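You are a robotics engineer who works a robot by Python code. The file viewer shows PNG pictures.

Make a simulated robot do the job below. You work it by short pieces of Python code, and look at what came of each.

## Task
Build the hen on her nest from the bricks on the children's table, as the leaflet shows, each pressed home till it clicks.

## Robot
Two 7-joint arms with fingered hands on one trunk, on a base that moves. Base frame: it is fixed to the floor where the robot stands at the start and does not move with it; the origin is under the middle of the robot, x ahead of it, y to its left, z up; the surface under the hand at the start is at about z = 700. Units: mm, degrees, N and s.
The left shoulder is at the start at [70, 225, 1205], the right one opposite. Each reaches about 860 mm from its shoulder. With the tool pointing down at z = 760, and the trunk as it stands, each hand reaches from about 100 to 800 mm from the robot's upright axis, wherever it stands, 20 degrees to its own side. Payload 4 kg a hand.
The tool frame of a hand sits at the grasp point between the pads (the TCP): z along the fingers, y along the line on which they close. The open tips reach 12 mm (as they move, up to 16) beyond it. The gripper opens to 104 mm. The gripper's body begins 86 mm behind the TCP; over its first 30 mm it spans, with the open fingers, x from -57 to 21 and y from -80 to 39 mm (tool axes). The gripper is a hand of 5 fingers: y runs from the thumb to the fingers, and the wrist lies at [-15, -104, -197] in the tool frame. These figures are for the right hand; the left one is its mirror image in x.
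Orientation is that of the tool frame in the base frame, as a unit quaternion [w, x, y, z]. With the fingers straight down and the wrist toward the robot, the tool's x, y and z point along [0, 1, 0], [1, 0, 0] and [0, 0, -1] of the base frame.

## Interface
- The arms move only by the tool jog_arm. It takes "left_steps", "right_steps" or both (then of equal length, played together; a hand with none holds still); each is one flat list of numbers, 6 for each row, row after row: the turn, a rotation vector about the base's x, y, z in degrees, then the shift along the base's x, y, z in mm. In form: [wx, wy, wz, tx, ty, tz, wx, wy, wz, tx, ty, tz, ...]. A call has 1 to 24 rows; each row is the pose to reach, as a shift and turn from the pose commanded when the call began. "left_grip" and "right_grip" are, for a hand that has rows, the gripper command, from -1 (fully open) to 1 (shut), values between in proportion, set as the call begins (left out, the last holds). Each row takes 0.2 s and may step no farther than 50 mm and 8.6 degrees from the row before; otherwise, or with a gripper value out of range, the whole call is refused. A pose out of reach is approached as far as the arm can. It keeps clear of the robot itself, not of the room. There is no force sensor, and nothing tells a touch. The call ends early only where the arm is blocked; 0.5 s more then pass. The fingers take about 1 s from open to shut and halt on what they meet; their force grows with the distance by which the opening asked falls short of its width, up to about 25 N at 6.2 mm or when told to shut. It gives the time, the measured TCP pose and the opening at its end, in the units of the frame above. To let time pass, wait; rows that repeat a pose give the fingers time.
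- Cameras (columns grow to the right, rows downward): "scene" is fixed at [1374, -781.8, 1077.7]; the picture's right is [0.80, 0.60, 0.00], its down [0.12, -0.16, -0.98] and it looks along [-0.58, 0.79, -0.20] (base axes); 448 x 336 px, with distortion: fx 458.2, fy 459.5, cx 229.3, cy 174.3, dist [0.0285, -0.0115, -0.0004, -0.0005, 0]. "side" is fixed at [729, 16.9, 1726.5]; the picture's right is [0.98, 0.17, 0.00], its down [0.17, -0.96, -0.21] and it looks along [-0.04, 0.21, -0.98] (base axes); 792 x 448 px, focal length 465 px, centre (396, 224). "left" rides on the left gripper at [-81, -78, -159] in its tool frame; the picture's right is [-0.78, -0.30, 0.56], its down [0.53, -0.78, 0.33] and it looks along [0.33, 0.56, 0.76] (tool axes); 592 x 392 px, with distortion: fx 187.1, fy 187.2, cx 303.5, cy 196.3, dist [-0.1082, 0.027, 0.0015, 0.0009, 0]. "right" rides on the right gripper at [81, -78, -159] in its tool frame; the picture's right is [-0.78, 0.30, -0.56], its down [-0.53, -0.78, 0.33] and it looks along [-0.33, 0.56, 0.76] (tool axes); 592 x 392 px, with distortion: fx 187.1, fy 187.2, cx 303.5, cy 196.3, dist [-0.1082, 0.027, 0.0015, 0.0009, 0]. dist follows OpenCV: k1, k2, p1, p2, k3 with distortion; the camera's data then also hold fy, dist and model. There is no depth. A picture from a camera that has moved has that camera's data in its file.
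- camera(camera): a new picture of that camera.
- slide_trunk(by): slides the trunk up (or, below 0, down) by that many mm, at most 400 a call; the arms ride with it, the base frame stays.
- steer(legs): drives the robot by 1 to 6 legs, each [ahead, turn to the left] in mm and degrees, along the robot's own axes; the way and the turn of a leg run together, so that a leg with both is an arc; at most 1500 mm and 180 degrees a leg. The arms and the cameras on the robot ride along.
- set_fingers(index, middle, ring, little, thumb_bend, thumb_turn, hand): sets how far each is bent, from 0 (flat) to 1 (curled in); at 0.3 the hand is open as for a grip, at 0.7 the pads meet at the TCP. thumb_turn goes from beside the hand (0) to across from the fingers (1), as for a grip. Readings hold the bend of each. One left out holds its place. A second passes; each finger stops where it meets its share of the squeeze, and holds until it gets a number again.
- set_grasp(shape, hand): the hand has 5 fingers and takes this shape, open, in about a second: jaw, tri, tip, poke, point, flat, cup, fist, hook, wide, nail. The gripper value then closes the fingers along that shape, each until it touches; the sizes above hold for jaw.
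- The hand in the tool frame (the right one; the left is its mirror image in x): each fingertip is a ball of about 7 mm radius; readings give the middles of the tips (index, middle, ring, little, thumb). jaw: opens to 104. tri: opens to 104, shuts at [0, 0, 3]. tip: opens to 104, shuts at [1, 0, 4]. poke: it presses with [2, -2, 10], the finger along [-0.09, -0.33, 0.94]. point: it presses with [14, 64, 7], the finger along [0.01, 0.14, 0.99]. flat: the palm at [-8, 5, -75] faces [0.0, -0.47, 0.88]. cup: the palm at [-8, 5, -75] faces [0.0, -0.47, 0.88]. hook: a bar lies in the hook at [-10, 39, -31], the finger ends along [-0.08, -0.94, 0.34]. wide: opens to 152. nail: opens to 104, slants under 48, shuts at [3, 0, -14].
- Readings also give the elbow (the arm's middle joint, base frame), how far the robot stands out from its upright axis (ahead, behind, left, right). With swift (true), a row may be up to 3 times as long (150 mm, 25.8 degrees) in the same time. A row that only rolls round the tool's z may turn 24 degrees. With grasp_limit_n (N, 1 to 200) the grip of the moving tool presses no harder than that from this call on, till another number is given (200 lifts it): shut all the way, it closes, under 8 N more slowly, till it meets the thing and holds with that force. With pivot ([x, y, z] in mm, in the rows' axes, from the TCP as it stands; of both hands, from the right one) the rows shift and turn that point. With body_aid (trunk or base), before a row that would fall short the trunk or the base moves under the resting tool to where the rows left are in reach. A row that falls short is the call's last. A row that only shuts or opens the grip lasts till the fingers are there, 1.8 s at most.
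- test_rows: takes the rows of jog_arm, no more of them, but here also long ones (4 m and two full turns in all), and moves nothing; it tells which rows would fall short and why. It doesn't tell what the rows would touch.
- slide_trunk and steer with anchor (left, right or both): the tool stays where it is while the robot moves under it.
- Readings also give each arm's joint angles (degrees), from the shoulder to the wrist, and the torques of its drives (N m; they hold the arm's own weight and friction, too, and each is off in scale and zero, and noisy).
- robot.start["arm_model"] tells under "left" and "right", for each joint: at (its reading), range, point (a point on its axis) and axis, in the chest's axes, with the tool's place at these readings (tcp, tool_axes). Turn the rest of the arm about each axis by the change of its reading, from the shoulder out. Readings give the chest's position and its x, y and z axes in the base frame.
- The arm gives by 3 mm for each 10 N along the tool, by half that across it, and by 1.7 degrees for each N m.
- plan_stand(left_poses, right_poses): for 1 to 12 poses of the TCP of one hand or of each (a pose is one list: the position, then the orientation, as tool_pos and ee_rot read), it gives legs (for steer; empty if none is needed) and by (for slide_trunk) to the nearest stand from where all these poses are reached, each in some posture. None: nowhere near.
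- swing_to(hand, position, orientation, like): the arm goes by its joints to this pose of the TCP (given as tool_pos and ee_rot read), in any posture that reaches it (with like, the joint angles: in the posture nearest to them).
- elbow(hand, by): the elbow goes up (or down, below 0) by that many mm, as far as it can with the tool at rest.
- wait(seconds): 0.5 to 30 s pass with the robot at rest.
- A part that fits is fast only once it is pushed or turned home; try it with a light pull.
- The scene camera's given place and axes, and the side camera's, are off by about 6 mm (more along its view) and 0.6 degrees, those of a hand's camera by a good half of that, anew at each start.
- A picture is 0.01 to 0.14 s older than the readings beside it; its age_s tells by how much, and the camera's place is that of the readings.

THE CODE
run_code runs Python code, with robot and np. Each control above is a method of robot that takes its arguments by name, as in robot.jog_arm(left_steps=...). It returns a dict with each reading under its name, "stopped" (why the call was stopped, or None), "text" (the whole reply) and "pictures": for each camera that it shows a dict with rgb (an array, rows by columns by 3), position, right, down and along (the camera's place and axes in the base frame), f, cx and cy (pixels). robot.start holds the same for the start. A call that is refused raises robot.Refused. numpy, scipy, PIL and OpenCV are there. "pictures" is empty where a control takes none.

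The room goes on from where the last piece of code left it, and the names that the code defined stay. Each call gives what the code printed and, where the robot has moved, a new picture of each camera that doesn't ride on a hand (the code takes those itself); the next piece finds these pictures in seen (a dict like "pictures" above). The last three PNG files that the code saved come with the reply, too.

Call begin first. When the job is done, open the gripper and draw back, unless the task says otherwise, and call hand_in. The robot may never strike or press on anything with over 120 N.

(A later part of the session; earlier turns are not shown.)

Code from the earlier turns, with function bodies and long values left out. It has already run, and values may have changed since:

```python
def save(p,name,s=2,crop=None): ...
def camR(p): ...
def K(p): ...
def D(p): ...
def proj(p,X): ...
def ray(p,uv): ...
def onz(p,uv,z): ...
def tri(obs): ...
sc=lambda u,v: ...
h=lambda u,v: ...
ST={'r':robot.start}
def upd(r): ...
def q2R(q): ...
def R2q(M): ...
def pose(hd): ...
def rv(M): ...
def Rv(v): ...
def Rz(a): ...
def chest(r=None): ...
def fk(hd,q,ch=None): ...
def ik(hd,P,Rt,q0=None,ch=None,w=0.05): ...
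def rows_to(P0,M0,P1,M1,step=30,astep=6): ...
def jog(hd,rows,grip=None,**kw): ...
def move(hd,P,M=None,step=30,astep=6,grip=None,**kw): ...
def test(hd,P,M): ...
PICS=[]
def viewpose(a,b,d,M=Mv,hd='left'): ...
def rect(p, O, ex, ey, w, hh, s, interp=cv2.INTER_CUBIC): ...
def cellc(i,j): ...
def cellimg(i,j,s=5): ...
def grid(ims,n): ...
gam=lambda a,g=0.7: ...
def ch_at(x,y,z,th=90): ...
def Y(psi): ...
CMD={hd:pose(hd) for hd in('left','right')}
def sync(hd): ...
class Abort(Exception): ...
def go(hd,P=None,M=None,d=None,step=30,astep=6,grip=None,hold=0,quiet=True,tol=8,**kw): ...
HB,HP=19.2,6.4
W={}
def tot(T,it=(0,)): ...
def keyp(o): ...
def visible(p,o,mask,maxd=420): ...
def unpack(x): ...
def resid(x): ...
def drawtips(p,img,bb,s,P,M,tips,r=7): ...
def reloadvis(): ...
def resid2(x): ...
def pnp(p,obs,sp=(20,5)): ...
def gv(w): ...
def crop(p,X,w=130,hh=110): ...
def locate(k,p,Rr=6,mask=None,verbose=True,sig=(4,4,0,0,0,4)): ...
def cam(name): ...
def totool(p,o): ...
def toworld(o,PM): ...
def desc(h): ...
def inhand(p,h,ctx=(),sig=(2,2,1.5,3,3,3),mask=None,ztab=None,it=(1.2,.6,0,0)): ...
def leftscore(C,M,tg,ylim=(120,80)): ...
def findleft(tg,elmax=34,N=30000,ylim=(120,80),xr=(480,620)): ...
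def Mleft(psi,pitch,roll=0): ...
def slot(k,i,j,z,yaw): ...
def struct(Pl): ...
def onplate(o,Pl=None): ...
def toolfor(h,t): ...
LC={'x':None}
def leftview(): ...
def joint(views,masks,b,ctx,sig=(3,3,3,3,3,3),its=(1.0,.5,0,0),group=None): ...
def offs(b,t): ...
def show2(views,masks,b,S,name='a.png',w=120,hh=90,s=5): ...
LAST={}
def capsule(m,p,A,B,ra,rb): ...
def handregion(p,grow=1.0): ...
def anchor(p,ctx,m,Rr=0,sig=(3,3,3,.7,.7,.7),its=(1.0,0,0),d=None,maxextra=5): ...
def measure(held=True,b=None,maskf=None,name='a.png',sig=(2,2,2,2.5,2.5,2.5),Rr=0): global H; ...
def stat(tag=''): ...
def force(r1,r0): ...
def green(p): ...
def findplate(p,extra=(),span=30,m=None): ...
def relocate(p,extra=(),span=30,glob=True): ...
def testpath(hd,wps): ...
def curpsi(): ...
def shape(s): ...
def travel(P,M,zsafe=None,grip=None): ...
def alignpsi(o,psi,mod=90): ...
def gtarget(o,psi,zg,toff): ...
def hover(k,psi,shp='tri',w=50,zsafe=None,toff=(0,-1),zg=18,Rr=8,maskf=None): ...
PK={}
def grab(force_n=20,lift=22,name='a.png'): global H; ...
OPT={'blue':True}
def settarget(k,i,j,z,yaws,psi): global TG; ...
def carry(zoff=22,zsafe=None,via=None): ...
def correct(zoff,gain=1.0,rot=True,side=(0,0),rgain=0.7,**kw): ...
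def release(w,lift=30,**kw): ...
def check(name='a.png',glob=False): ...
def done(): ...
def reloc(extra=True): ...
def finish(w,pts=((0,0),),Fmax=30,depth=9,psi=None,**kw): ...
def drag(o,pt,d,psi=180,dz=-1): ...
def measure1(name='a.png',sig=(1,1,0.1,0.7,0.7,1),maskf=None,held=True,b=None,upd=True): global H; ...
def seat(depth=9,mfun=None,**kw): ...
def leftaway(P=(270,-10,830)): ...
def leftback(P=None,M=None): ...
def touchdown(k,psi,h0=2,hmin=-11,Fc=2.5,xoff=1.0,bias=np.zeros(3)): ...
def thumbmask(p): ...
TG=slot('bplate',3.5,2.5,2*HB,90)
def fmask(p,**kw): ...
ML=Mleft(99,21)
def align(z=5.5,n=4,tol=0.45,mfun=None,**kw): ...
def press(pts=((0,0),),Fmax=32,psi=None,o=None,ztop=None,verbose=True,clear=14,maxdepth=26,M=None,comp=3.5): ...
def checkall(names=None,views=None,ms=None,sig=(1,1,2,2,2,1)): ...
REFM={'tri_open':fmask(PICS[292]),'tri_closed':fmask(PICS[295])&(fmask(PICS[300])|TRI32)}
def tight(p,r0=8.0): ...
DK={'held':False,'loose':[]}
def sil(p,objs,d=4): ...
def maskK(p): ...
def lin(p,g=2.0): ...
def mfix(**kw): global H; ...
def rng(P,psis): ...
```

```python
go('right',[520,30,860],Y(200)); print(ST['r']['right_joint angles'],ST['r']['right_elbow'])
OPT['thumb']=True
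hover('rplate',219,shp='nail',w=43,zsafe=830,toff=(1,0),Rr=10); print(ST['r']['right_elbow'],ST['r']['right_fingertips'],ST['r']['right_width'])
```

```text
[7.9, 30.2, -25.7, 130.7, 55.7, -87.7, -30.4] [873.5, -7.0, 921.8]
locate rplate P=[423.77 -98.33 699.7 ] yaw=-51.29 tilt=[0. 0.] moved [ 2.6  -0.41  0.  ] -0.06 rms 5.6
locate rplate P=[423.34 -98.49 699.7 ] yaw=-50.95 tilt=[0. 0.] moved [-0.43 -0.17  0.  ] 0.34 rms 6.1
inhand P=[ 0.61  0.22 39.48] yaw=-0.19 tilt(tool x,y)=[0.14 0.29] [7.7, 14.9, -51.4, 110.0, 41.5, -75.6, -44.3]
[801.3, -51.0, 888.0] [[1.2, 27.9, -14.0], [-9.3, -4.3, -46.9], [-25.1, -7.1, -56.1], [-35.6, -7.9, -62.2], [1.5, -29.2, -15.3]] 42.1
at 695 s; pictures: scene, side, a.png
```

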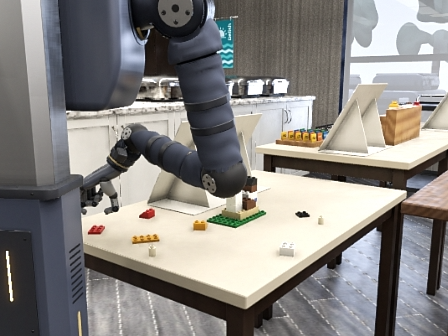

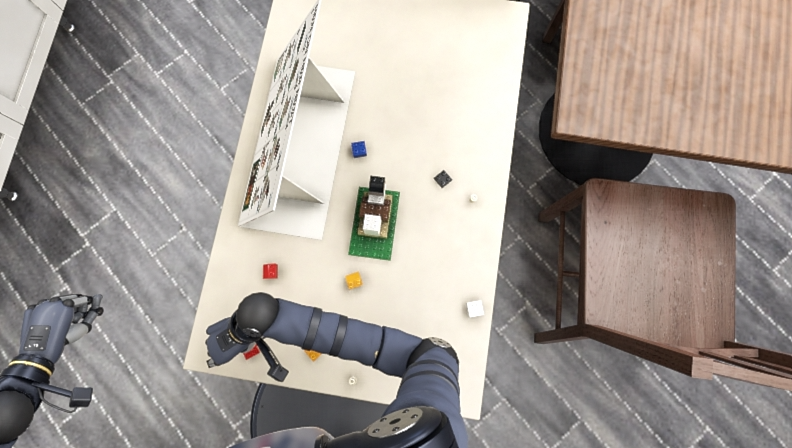

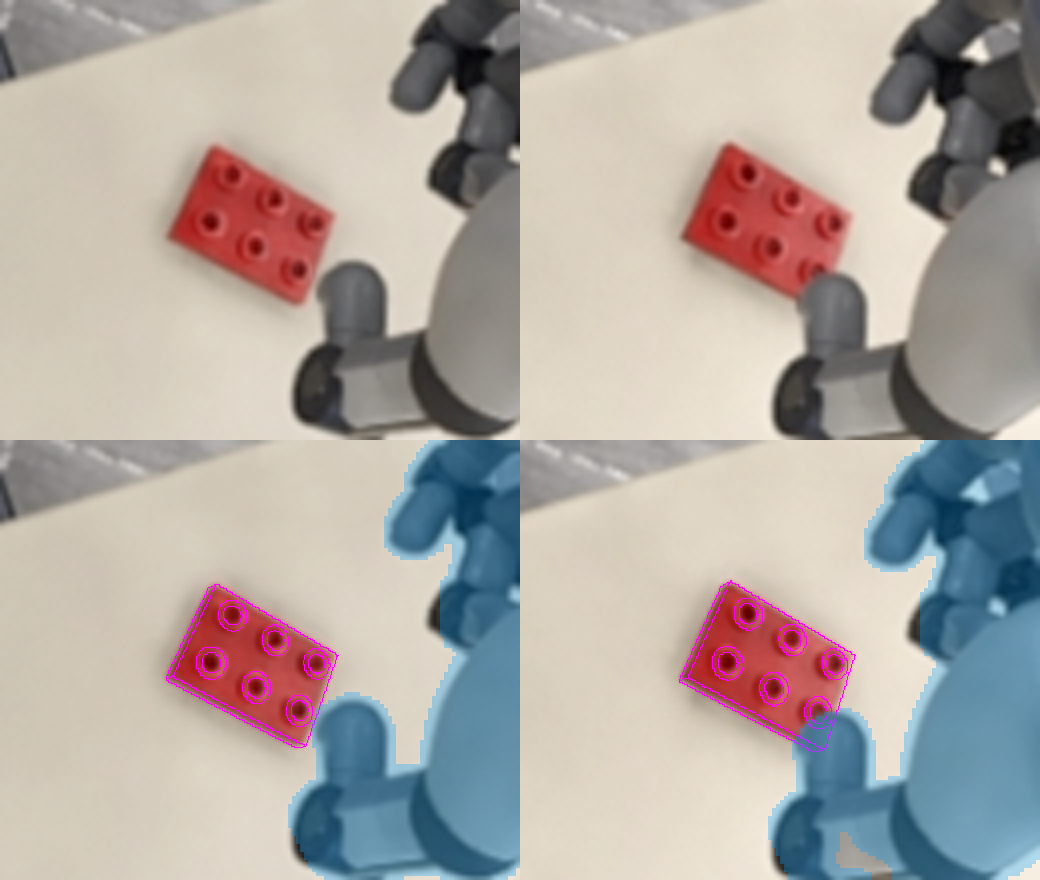

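```python
REFM['nail_open']=fmask(PICS[-2])
P,M=gtarget(W['rplate'],219,14,(1,0)); go('right',P-PK['bias']*[1,1,0],M,step=10); p=cam('right'); i1=locate('rplate',p,Rr=0); print(desc(totool(p,W['rplate'])))
bias=p['tool'][0]-CMD['right'][0]
r0=touchdown('rplate',219,bias=bias); p=cam('right'); i2=locate('rplate',p,Rr=0); H=totool(p,W['rplate']); print(desc(H),ST['r']['right_fingertips']); save(np.hstack([i1,i2]),'a.png',1)
```

```text
locate rplate P=[423.83 -98.15 699.7 ] yaw=-50.39 tilt=[0. 0.] moved [0.49 0.34 0.  ] 0.56 rms 9.9
inhand P=[ 1.35 -0.52 13.53] yaw=-0.65 tilt(tool x,y)=[0.14 0.29]
0.5 read h 1.1 F 0.4 | -1.0 read h -1.0 F 0.7 | -2.5 read h -3.6 F 1.5 | -4.0 read h -4.9 F 0.6 | -5.5 read h -5.4 F 1.3 | -7.0 read h -6.4 F 3.4 | 
locate rplate P=[423.28 -98.78 699.7 ] yaw=-51.66 tilt=[0. 0.] moved [-0.55 -0.63  0.  ] -1.27 rms 7.2
inhand P=[ 1.03 -0.43 -6.6 ] yaw=0.97 tilt(tool x,y)=[0.1  0.22] [[1.2, 27.9, -14.0], [-9.3, -4.3, -46.9], [-25.1, -7.1, -56.1], [-35.6, -7.9, -62.2], [1.5, -29.2, -15.3]]
at 700 s; pictures: scene, side, a.png
```

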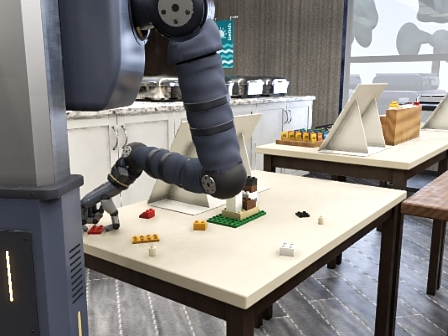

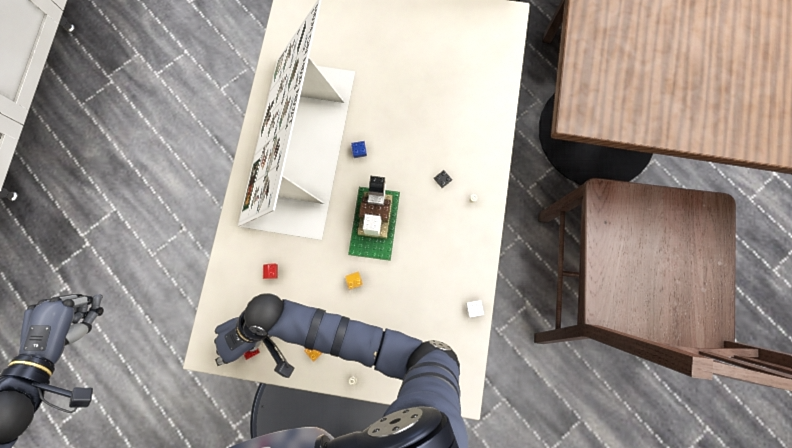

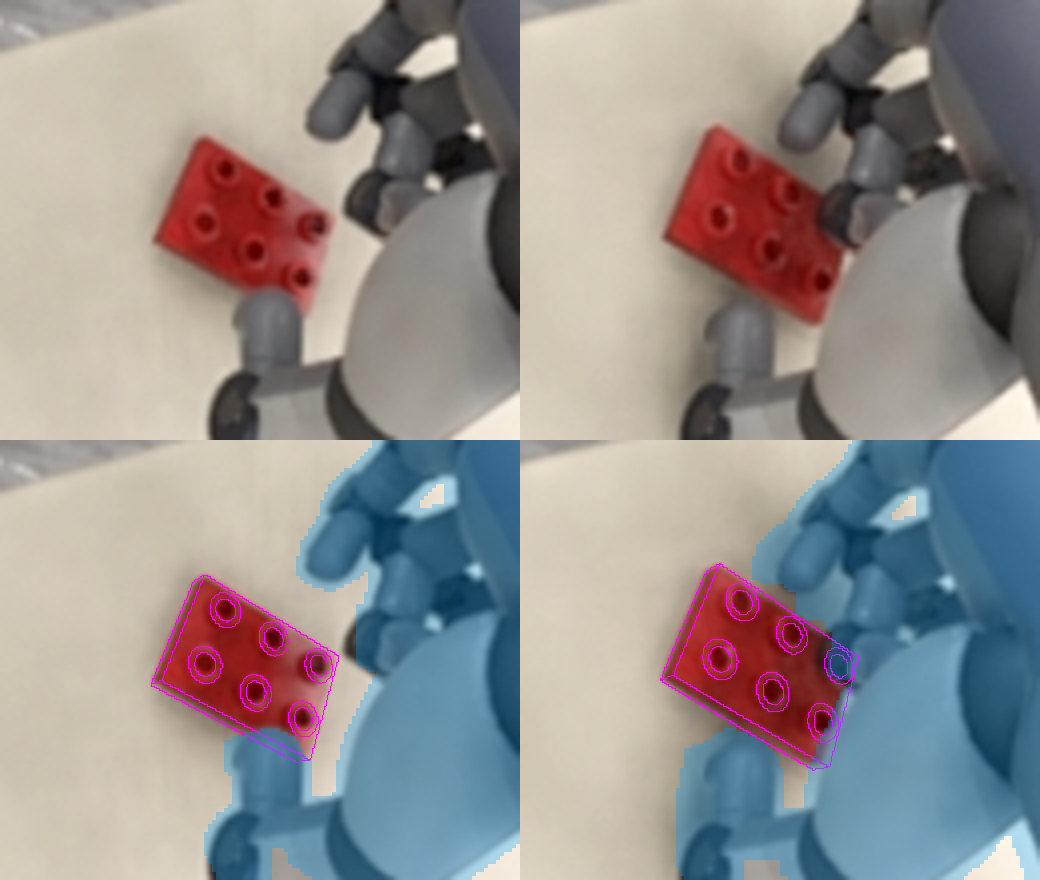

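```python
r=go('right',grip=1,grasp_limit_n=5,hold=1); print(r['right_width'],r['right_fingertips'])
r=go('right',d=[0,0,32],step=8); print(r['right_width'],r['right_fingertips'])
p=cam('right'); H,i2=inhand(p,H.at(P=[H.P[0],-0.5,-8.5]),sig=(3,2,1.5,5,10,5),it=(1.5,1.2,.6,0,0)); save(i2,'a.png',1)
```

```text
30.0 [[2.7, 19.3, -14.2], [-9.3, -4.3, -46.9], [-25.1, -7.1, -56.1], [-35.6, -7.9, -62.2], [1.8, -25.9, -14.8]]
25.1 [[3.7, 20.1, -13.3], [-8.8, -4.0, -56.3], [-24.9, -6.7, -63.2], [-36.0, -7.1, -69.6], [1.8, -21.6, -15.6]]
inhand P=[ 0.47 -0.92 -4.04] yaw=-0.14 tilt(tool x,y)=[4.95 3.24] rms 8.5 sd [0.35 0.1  0.5  0.63 0.55 0.39]
at 702 s; pictures: scene, side, a.png
```

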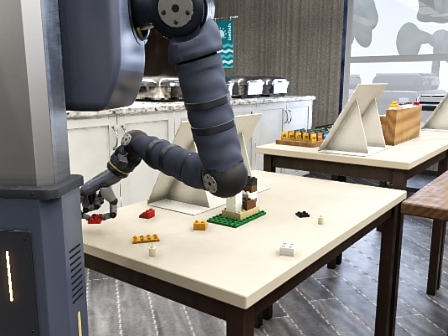

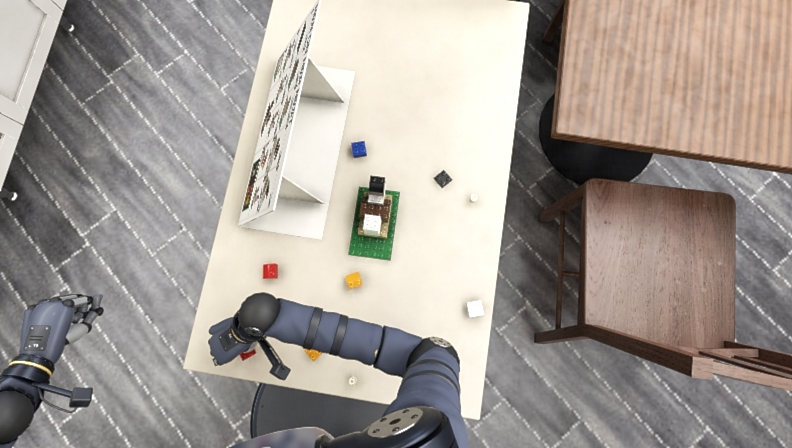

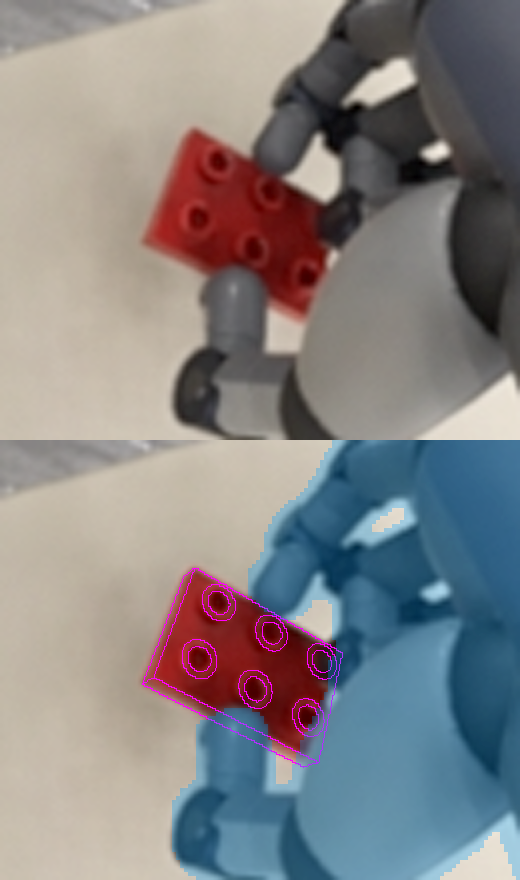

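```python
go('right',[*CMD['right'][0][:2],830],step=10); go('right',[520,30,830],Y(205),step=18,astep=3)
settarget('rplate',6,2.5,4*HB,[0,180],182); P,M=toolfor(H,onplate(TG)); go('right',P+[0,0,45],Y(182),step=18,astep=3); print(ST['r']['right_joint angles'],ST['r']['right_width'])
go('left',[300,0,850],ML); leftback()
go('right',P+[0,0,20],Y(182),step=8)
p=cam('right'); H,i2=inhand(p,H,sig=(3,2,1.5,5,10,5),it=(1.5,1.2,.6,0,0))
e=measure(Rr=4,sig=(2,2,3,5,5,3))
```

```text
target rplate P=[24.   0.  83.2] yaw=0.00 tilt=[0. 0.] (np.float64(5.079248934359774), 0)
[-0.4, 44.4, -4.0, 111.5, 71.5, -75.3, -44.7] 25.1
inhand P=[-0.49 -1.02 -2.09] yaw=0.59 tilt(tool x,y)=[12.04  0.34] rms 13.7 sd [0.24 0.21 0.41 0.73 0.68 0.39]
off xyz [-1.16  1.17 18.22] rot [12.29  1.13 -1.13] | views [-1.65  1.3  17.15] [-1.33  2.03 18.11] rms 11 28 | anch [ 0.34  0.1  -0.64] [ 1.51 -3.38 -0.88] rms 8 17 | t 25
    inhand P=[-0.69 -1.06 -2.42] yaw=0.69 tilt(tool x,y)=[11.99 -0.1 ] read-cmd [-1.36  1.34 -0.52] w 24.2
at 715 s; pictures: scene, side, a.png
```

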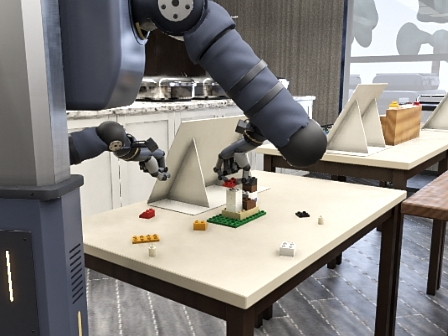

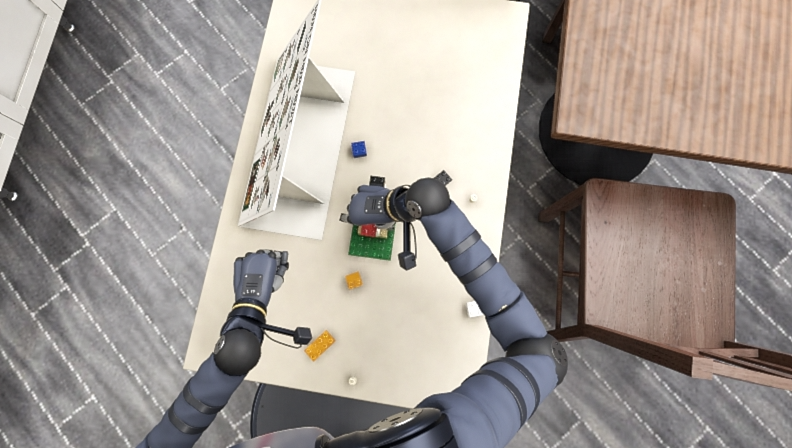

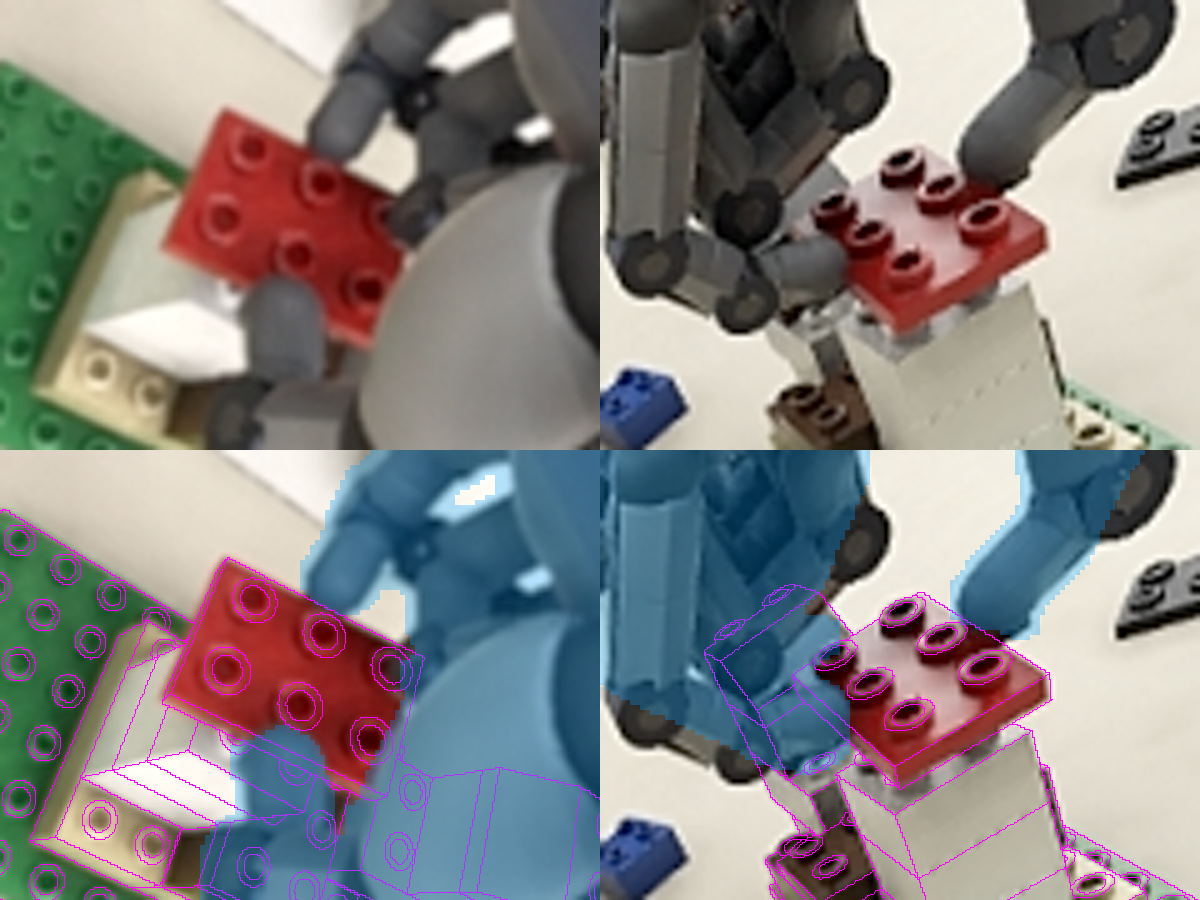

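```python
correct(9,rgain=0.9); e=measure(Rr=3,sig=(2,2,2,3,3,2))
```

```text
off xyz [-0.7  -0.26  9.84] rot [1.68 0.24 0.08] | views [-0.76 -0.26  9.54] [-0.82  0.07  9.77] rms 11 24 | anch [ 0.09 -0.55 -0.11] [-0.02 -0.07  0.05] rms 7 16 | t 12
    inhand P=[-0.46 -0.98 -2.25] yaw=0.52 tilt(tool x,y)=[12.44 -0.4 ] read-cmd [-2.19 -0.12  1.24] w 24.2
at 716 s; pictures: scene, side, a.png
```

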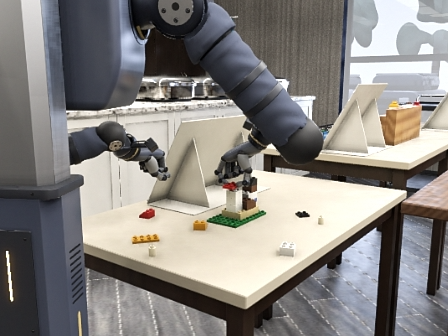

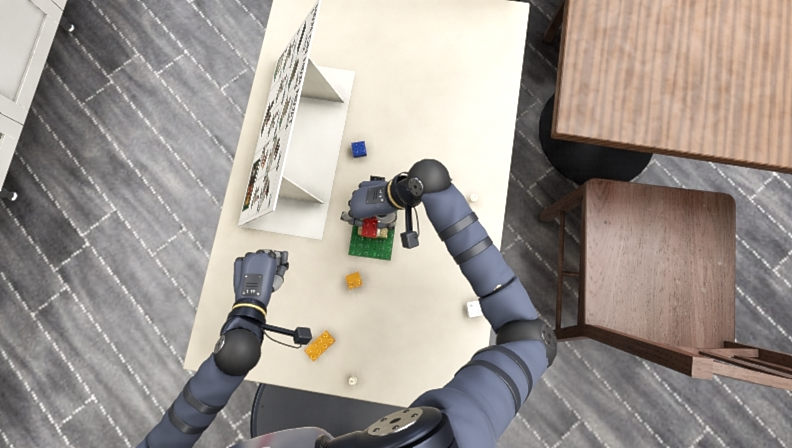

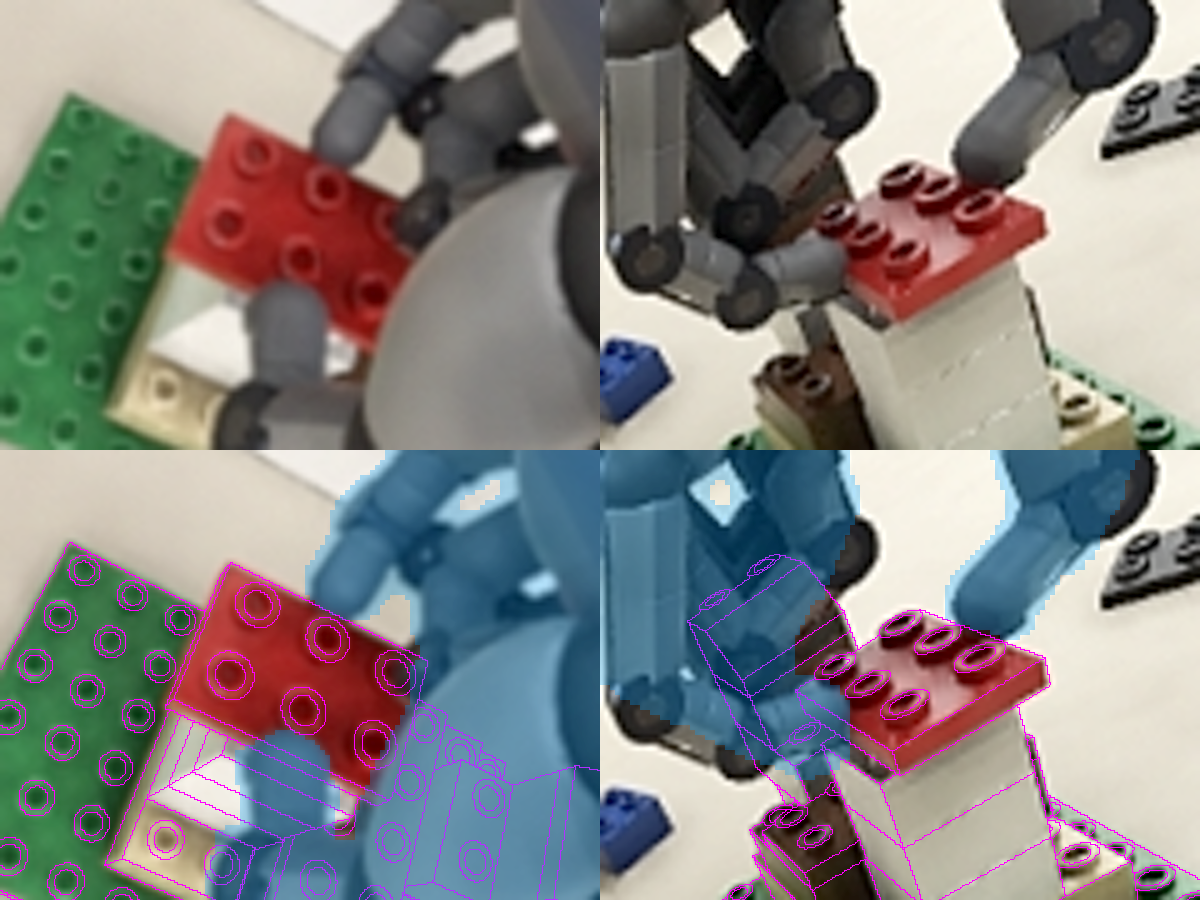

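```python
print(align(z=5.5,n=3,sig=(1.5,1.5,1.5,2,2,1.5)))
```

```text
off xyz [0.26 0.41 4.79] rot [ 0.71 -0.34 -0.01] | views [0.21 0.31 4.48] [0.08 0.86 4.71] rms 10 28 | anch [ 1.29  1.08 -0.23] [-0.02 -0.05 -0.04] rms 7 17 | t 13
    inhand P=[-0.35 -1.12 -2.54] yaw=0.54 tilt(tool x,y)=[12.52  0.16] read-cmd [-0.01  2.57 -0.34] w 24.2
True
at 717 s; pictures: scene, side, a.png
```

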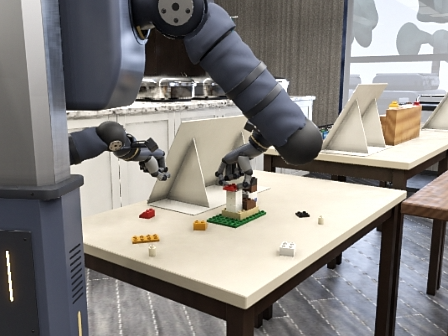

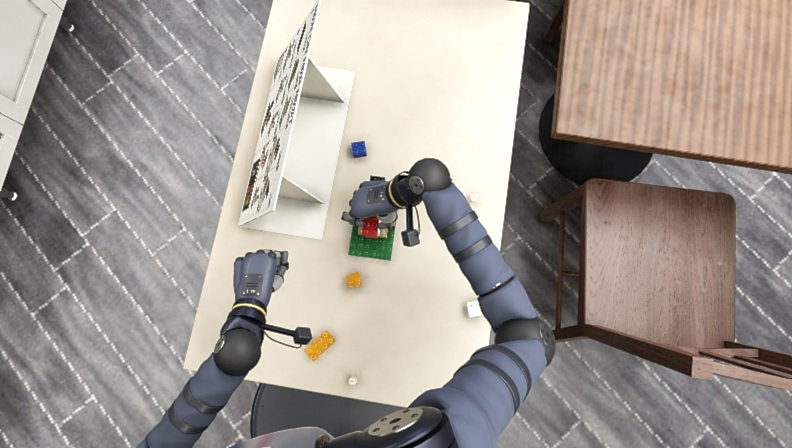

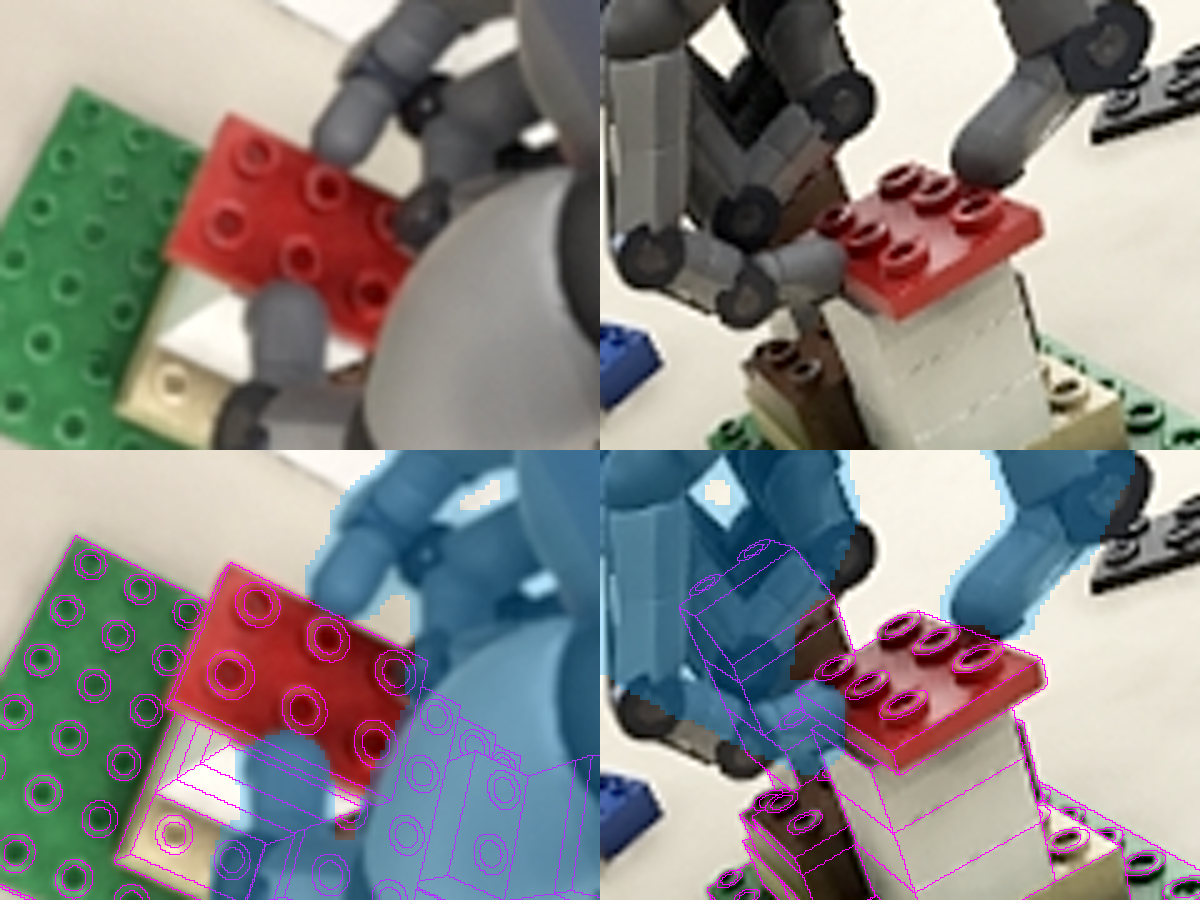

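```python
r0=ST['r']; r=go('right',d=[0,-0.2,-5.5],step=1.2,tol=20); print(force(r,r0)); e=measure(sig=(1.5,1.5,1.5,2,2,1.5))
```

```text
[-1.96  1.84  3.8 ]
off xyz [0.22 0.21 2.73] rot [ 2.15 -0.63 -0.12] | views [0.14 0.12 2.35] [0.08 0.75 2.59] rms 9 22 | anch [-0.45 -0.02 -0.86] [-0.5   0.18 -0.07] rms 7 16 | t 14
    inhand P=[-0.35 -0.91 -2.9 ] yaw=0.82 tilt(tool x,y)=[13.67  0.61] read-cmd [-1.81  1.27  2.06] w 24.7
at 718 s; pictures: scene, side, a.png
```

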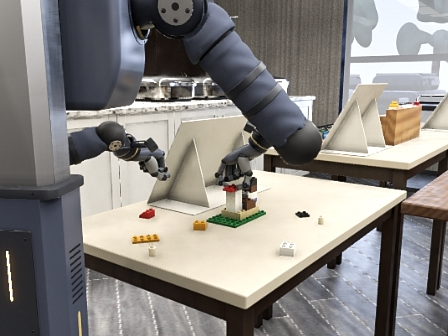

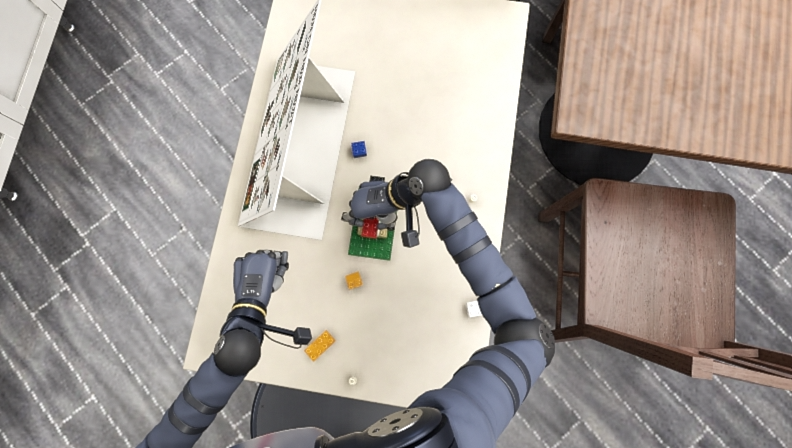

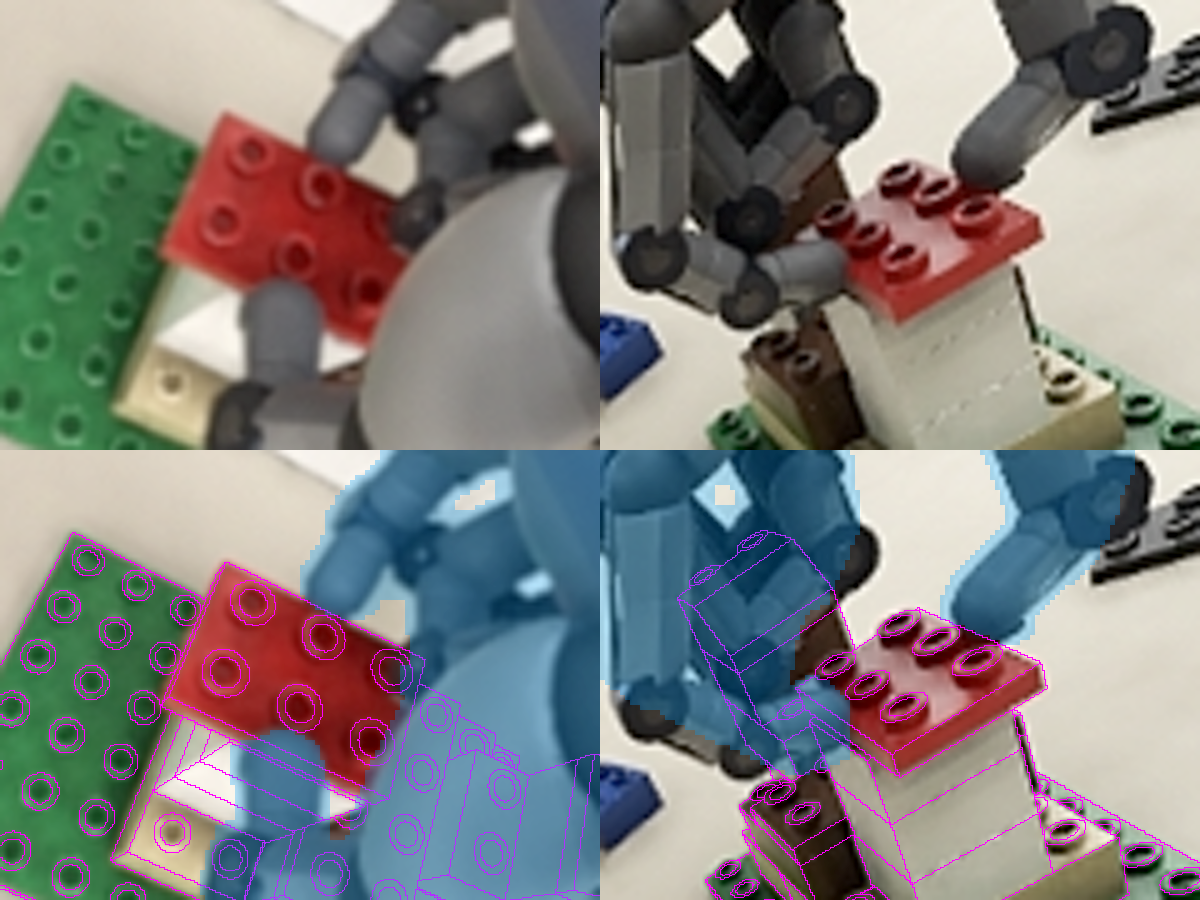

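```python
go('right',d=[0,0,1.3],step=1.3,tol=20); r=go('right',grip=gv(37),hold=1); print(r['right_width']); go('right',d=[0,0,30],step=6)
e=measure(held=False,b=LAST['b'],sig=(1.5,1.5,1.5,2,2,1.5))
```

```text
37.3
off xyz [0.12 0.46 2.76] rot [ 2.12  0.34 -0.31] | views [0.35 0.29 3.02] [0.24 1.28 2.35] rms 7 20 | anch [ 0.24  0.13 -1.68] [-0.17 -0.16  0.09] rms 7 16 | t 11
at 721 s; pictures: scene, side, a.png
```

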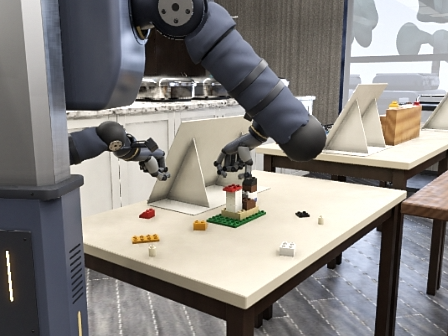

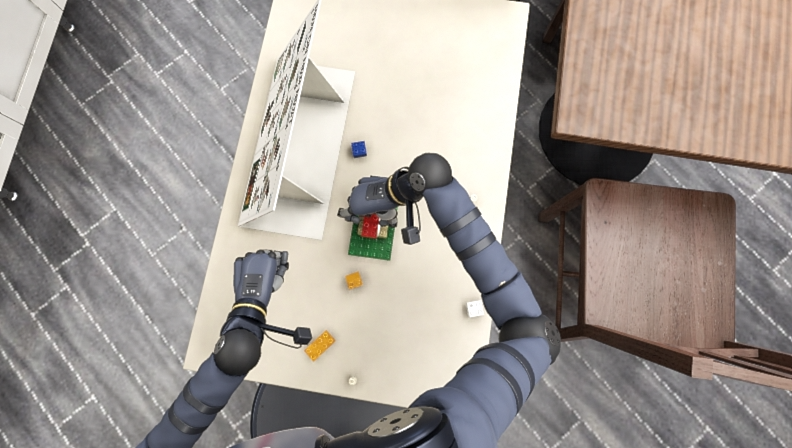

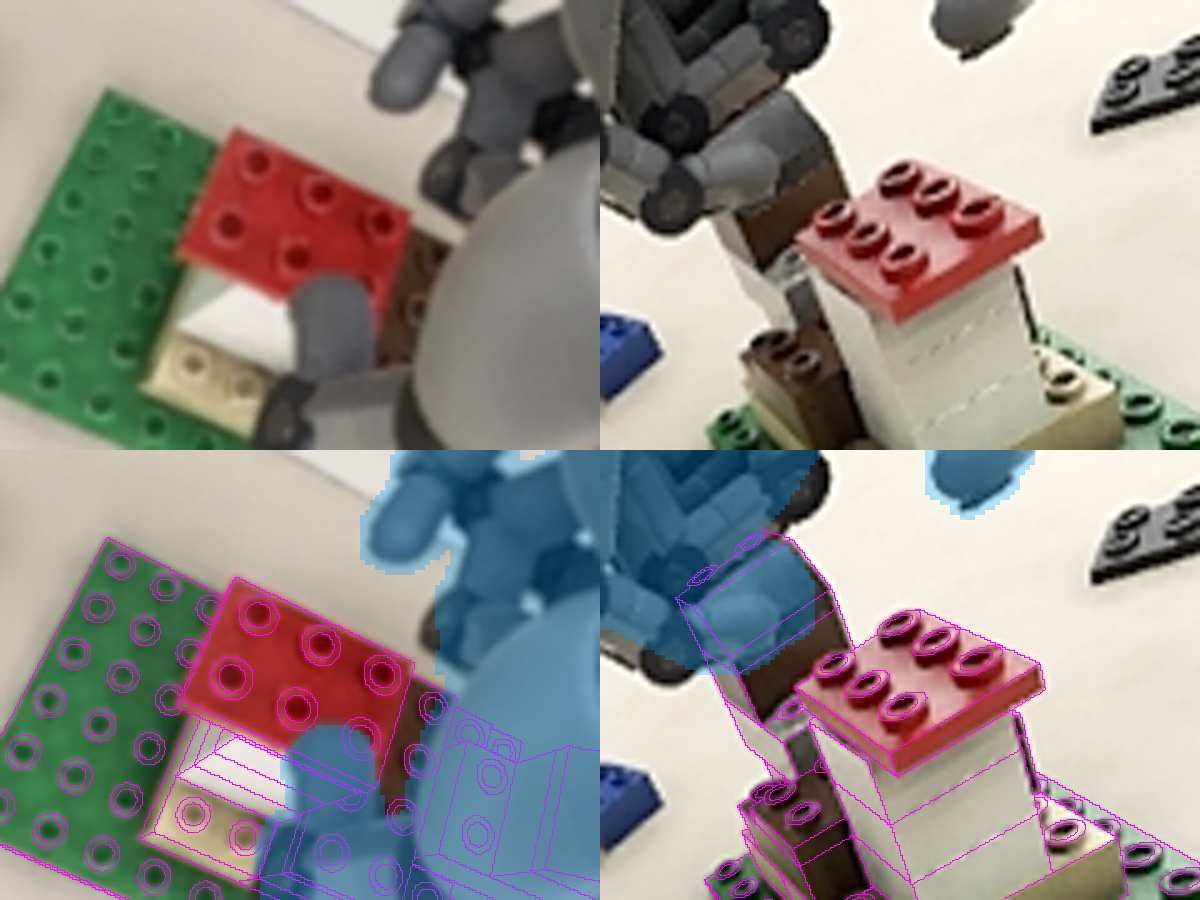

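```python
go('right',[*CMD['right'][0][:2],845],Y(182)); OPT['thumb']=False
press([(-8.5,0)],Fmax=26,psi=182); img=reloc(); LC['x']=None
e=measure(held=False,b=onplate(TG).at(P=onplate(TG).P+[0,0,.7]),sig=(1.5,1.5,1.5,2,2,1.5))
```

```text
press (-8.5, 0) free tip [1.9 0.6 2.1] | dz -4 tip [-0.1  0.3  2.1] F 10 ; dz -11 tip [1.  0.5 3.3] F 21 ; dz -13 tip [0.9 0.4 3. ] F 27 | after [3.4, -0.7, 2.8]
plate plate P=[640.62 214.99 698.38] yaw=-86.42 tilt=[0. 0.] moved [ 3.56  0.02 -0.64] coarse err [-0.56  1.78 -0.64  0.    0.    0.09] rms 8.4
off xyz [-0.04  0.08 -0.15] rot [0.25 0.24 0.03] | views [-0.3   0.35 -1.41] [-0.01  0.59 -0.33] rms 6 19 | anch [-0.14  0.1  -0.35] [-0.15 -5.08 -0.57] rms 8 15 | t 18
at 736 s; pictures: scene, side, a.png
```

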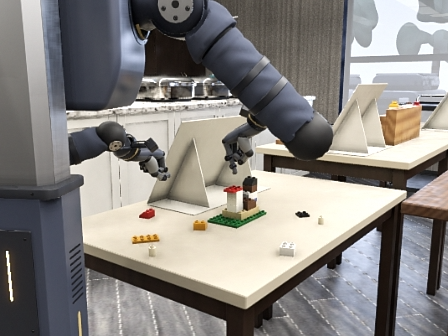

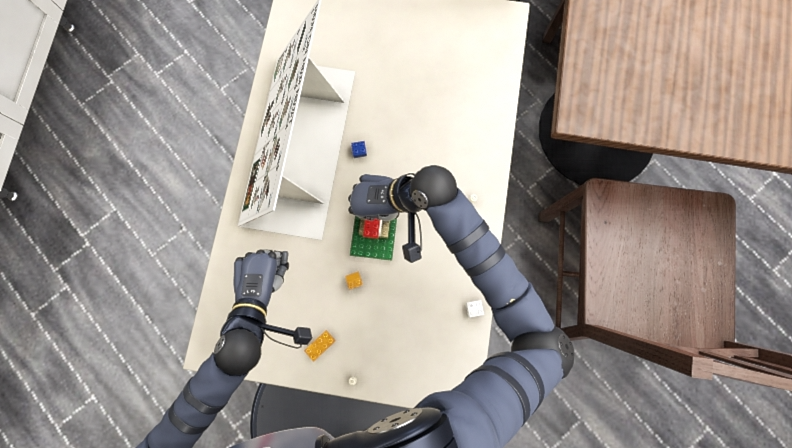

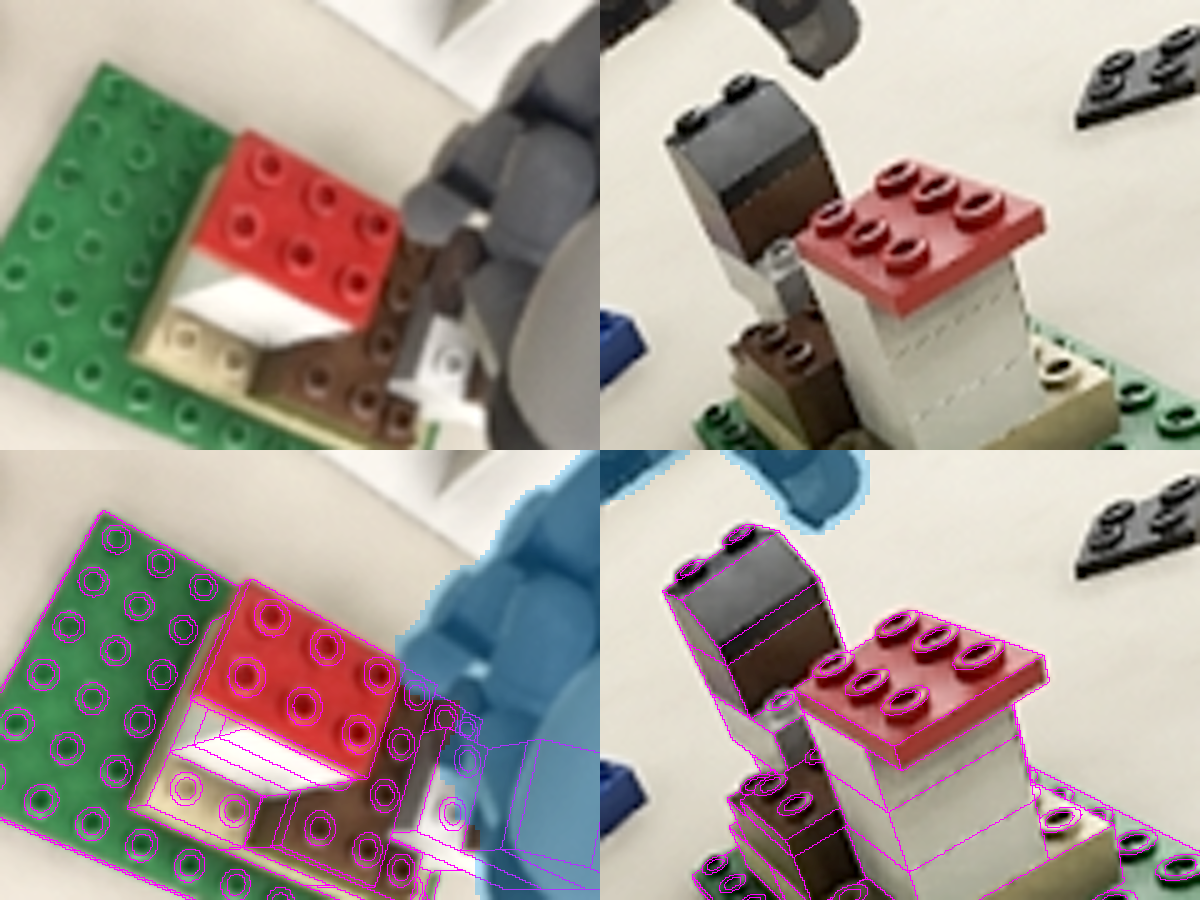

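```python
done(); print(ST['r']['right_joint angles'],ST['r']['right_elbow'])
go('right',[*CMD['right'][0][:2],850]); print(testpath('right',[(np.array([888,66,850.]),Y(110)),(np.array([888,66,716.]),Y(110))]))
hover('w22d',110,w=50,zsafe=850); print(ST['r']['right_elbow'])
```

```text
['tanA', 'tanB', 'tanC', 'w22a', 'w24', 'b13a', 'b13b', 'bplate', 'w23', 'w22b', 'b22', 'w22c', 'kslope', 'rplate']
[1.0, 45.4, -2.7, 111.1, 73.1, -76.8, -44.5] [958.2, 1.6, 973.6]
['every row is in reach']
locate w22d P=[888.63  66.06 699.7 ] yaw=20.04 tilt=[0. 0.] moved [ 0.74 -0.51  0.  ] -0.02 rms 7.2
locate w22d P=[888.49  66.45 699.7 ] yaw=19.68 tilt=[0. 0.] moved [-0.14  0.39  0.  ] -0.36 rms 7.0
inhand P=[-0.22 -0.64 39.94] yaw=-179.64 tilt(tool x,y)=[ 0.01 -0.08] [-48.8, 1.1, 43.4, 123.9, 50.1, -52.5, -31.2]
[904.0, -331.5, 979.3]
at 743 s; pictures: scene, side, a.png
```

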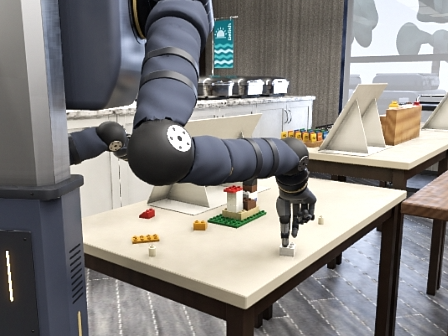

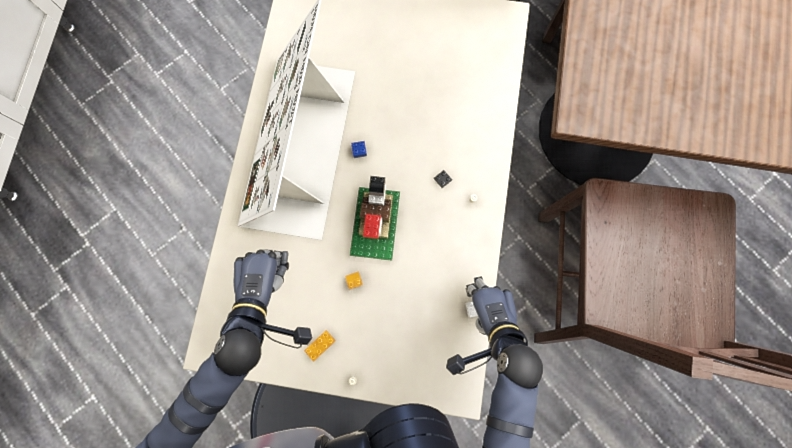

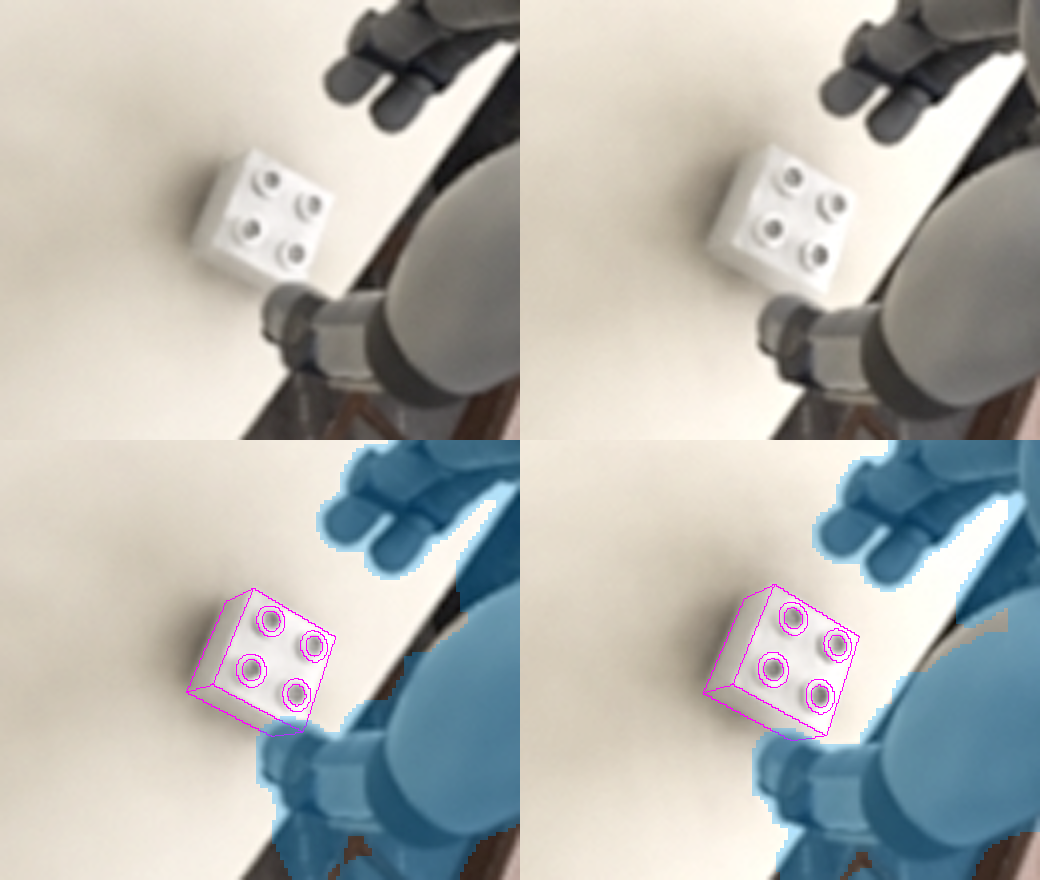

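```python
grab(name='b.png')
settarget('w22d',5.5,2.5,4*HB+HP,[0,90,180,270],183); carry(zoff=12,zsafe=850); e=measure(Rr=4)
```

```text
locate w22d P=[888.42  66.73 699.7 ] yaw=20.12 tilt=[0. 0.] moved [-0.06  0.28  0.  ] 0.44 rms 8.0
before inhand P=[-0.35 -1.48 18.11] yaw=179.50 tilt(tool x,y)=[0.08 0.01]
w 25.3 [ 7.9 19.4  3.4] [-8.6 20.1  3.7] [ -0.3 -21.4   2.8]
inhand P=[-0.84 -0.8  17.98] yaw=178.92 tilt(tool x,y)=[0.9  0.66] rms 10.2 sd [0.17 0.27 0.34 0.58 0.55 0.34]
target w22d P=[16.   0.  89.6] yaw=180.00 tilt=[0. 0.] (np.float64(0.9333031686727455), 180)
[0.1, 42.4, -2.4, 108.8, 71.7, -77.0, -47.6] [949.8, -6.3, 962.9]
off xyz [-0.91  0.34 10.16] rot [0.4  0.72 0.69] | views [-0.27 -0.57 11.94] [-0.67  0.98  9.87] rms 11 16 | anch [-0.65 -0.39 -0.09] [0.27 0.05 0.09] rms 8 14 | t 24
    inhand P=[-1.16 -0.61 18.88] yaw=178.01 tilt(tool x,y)=[ 0.95 -0.03] read-cmd [-1.21 -0.24 -0.93] w 24.4
at 752 s; pictures: scene, side, b.png, a.png
```

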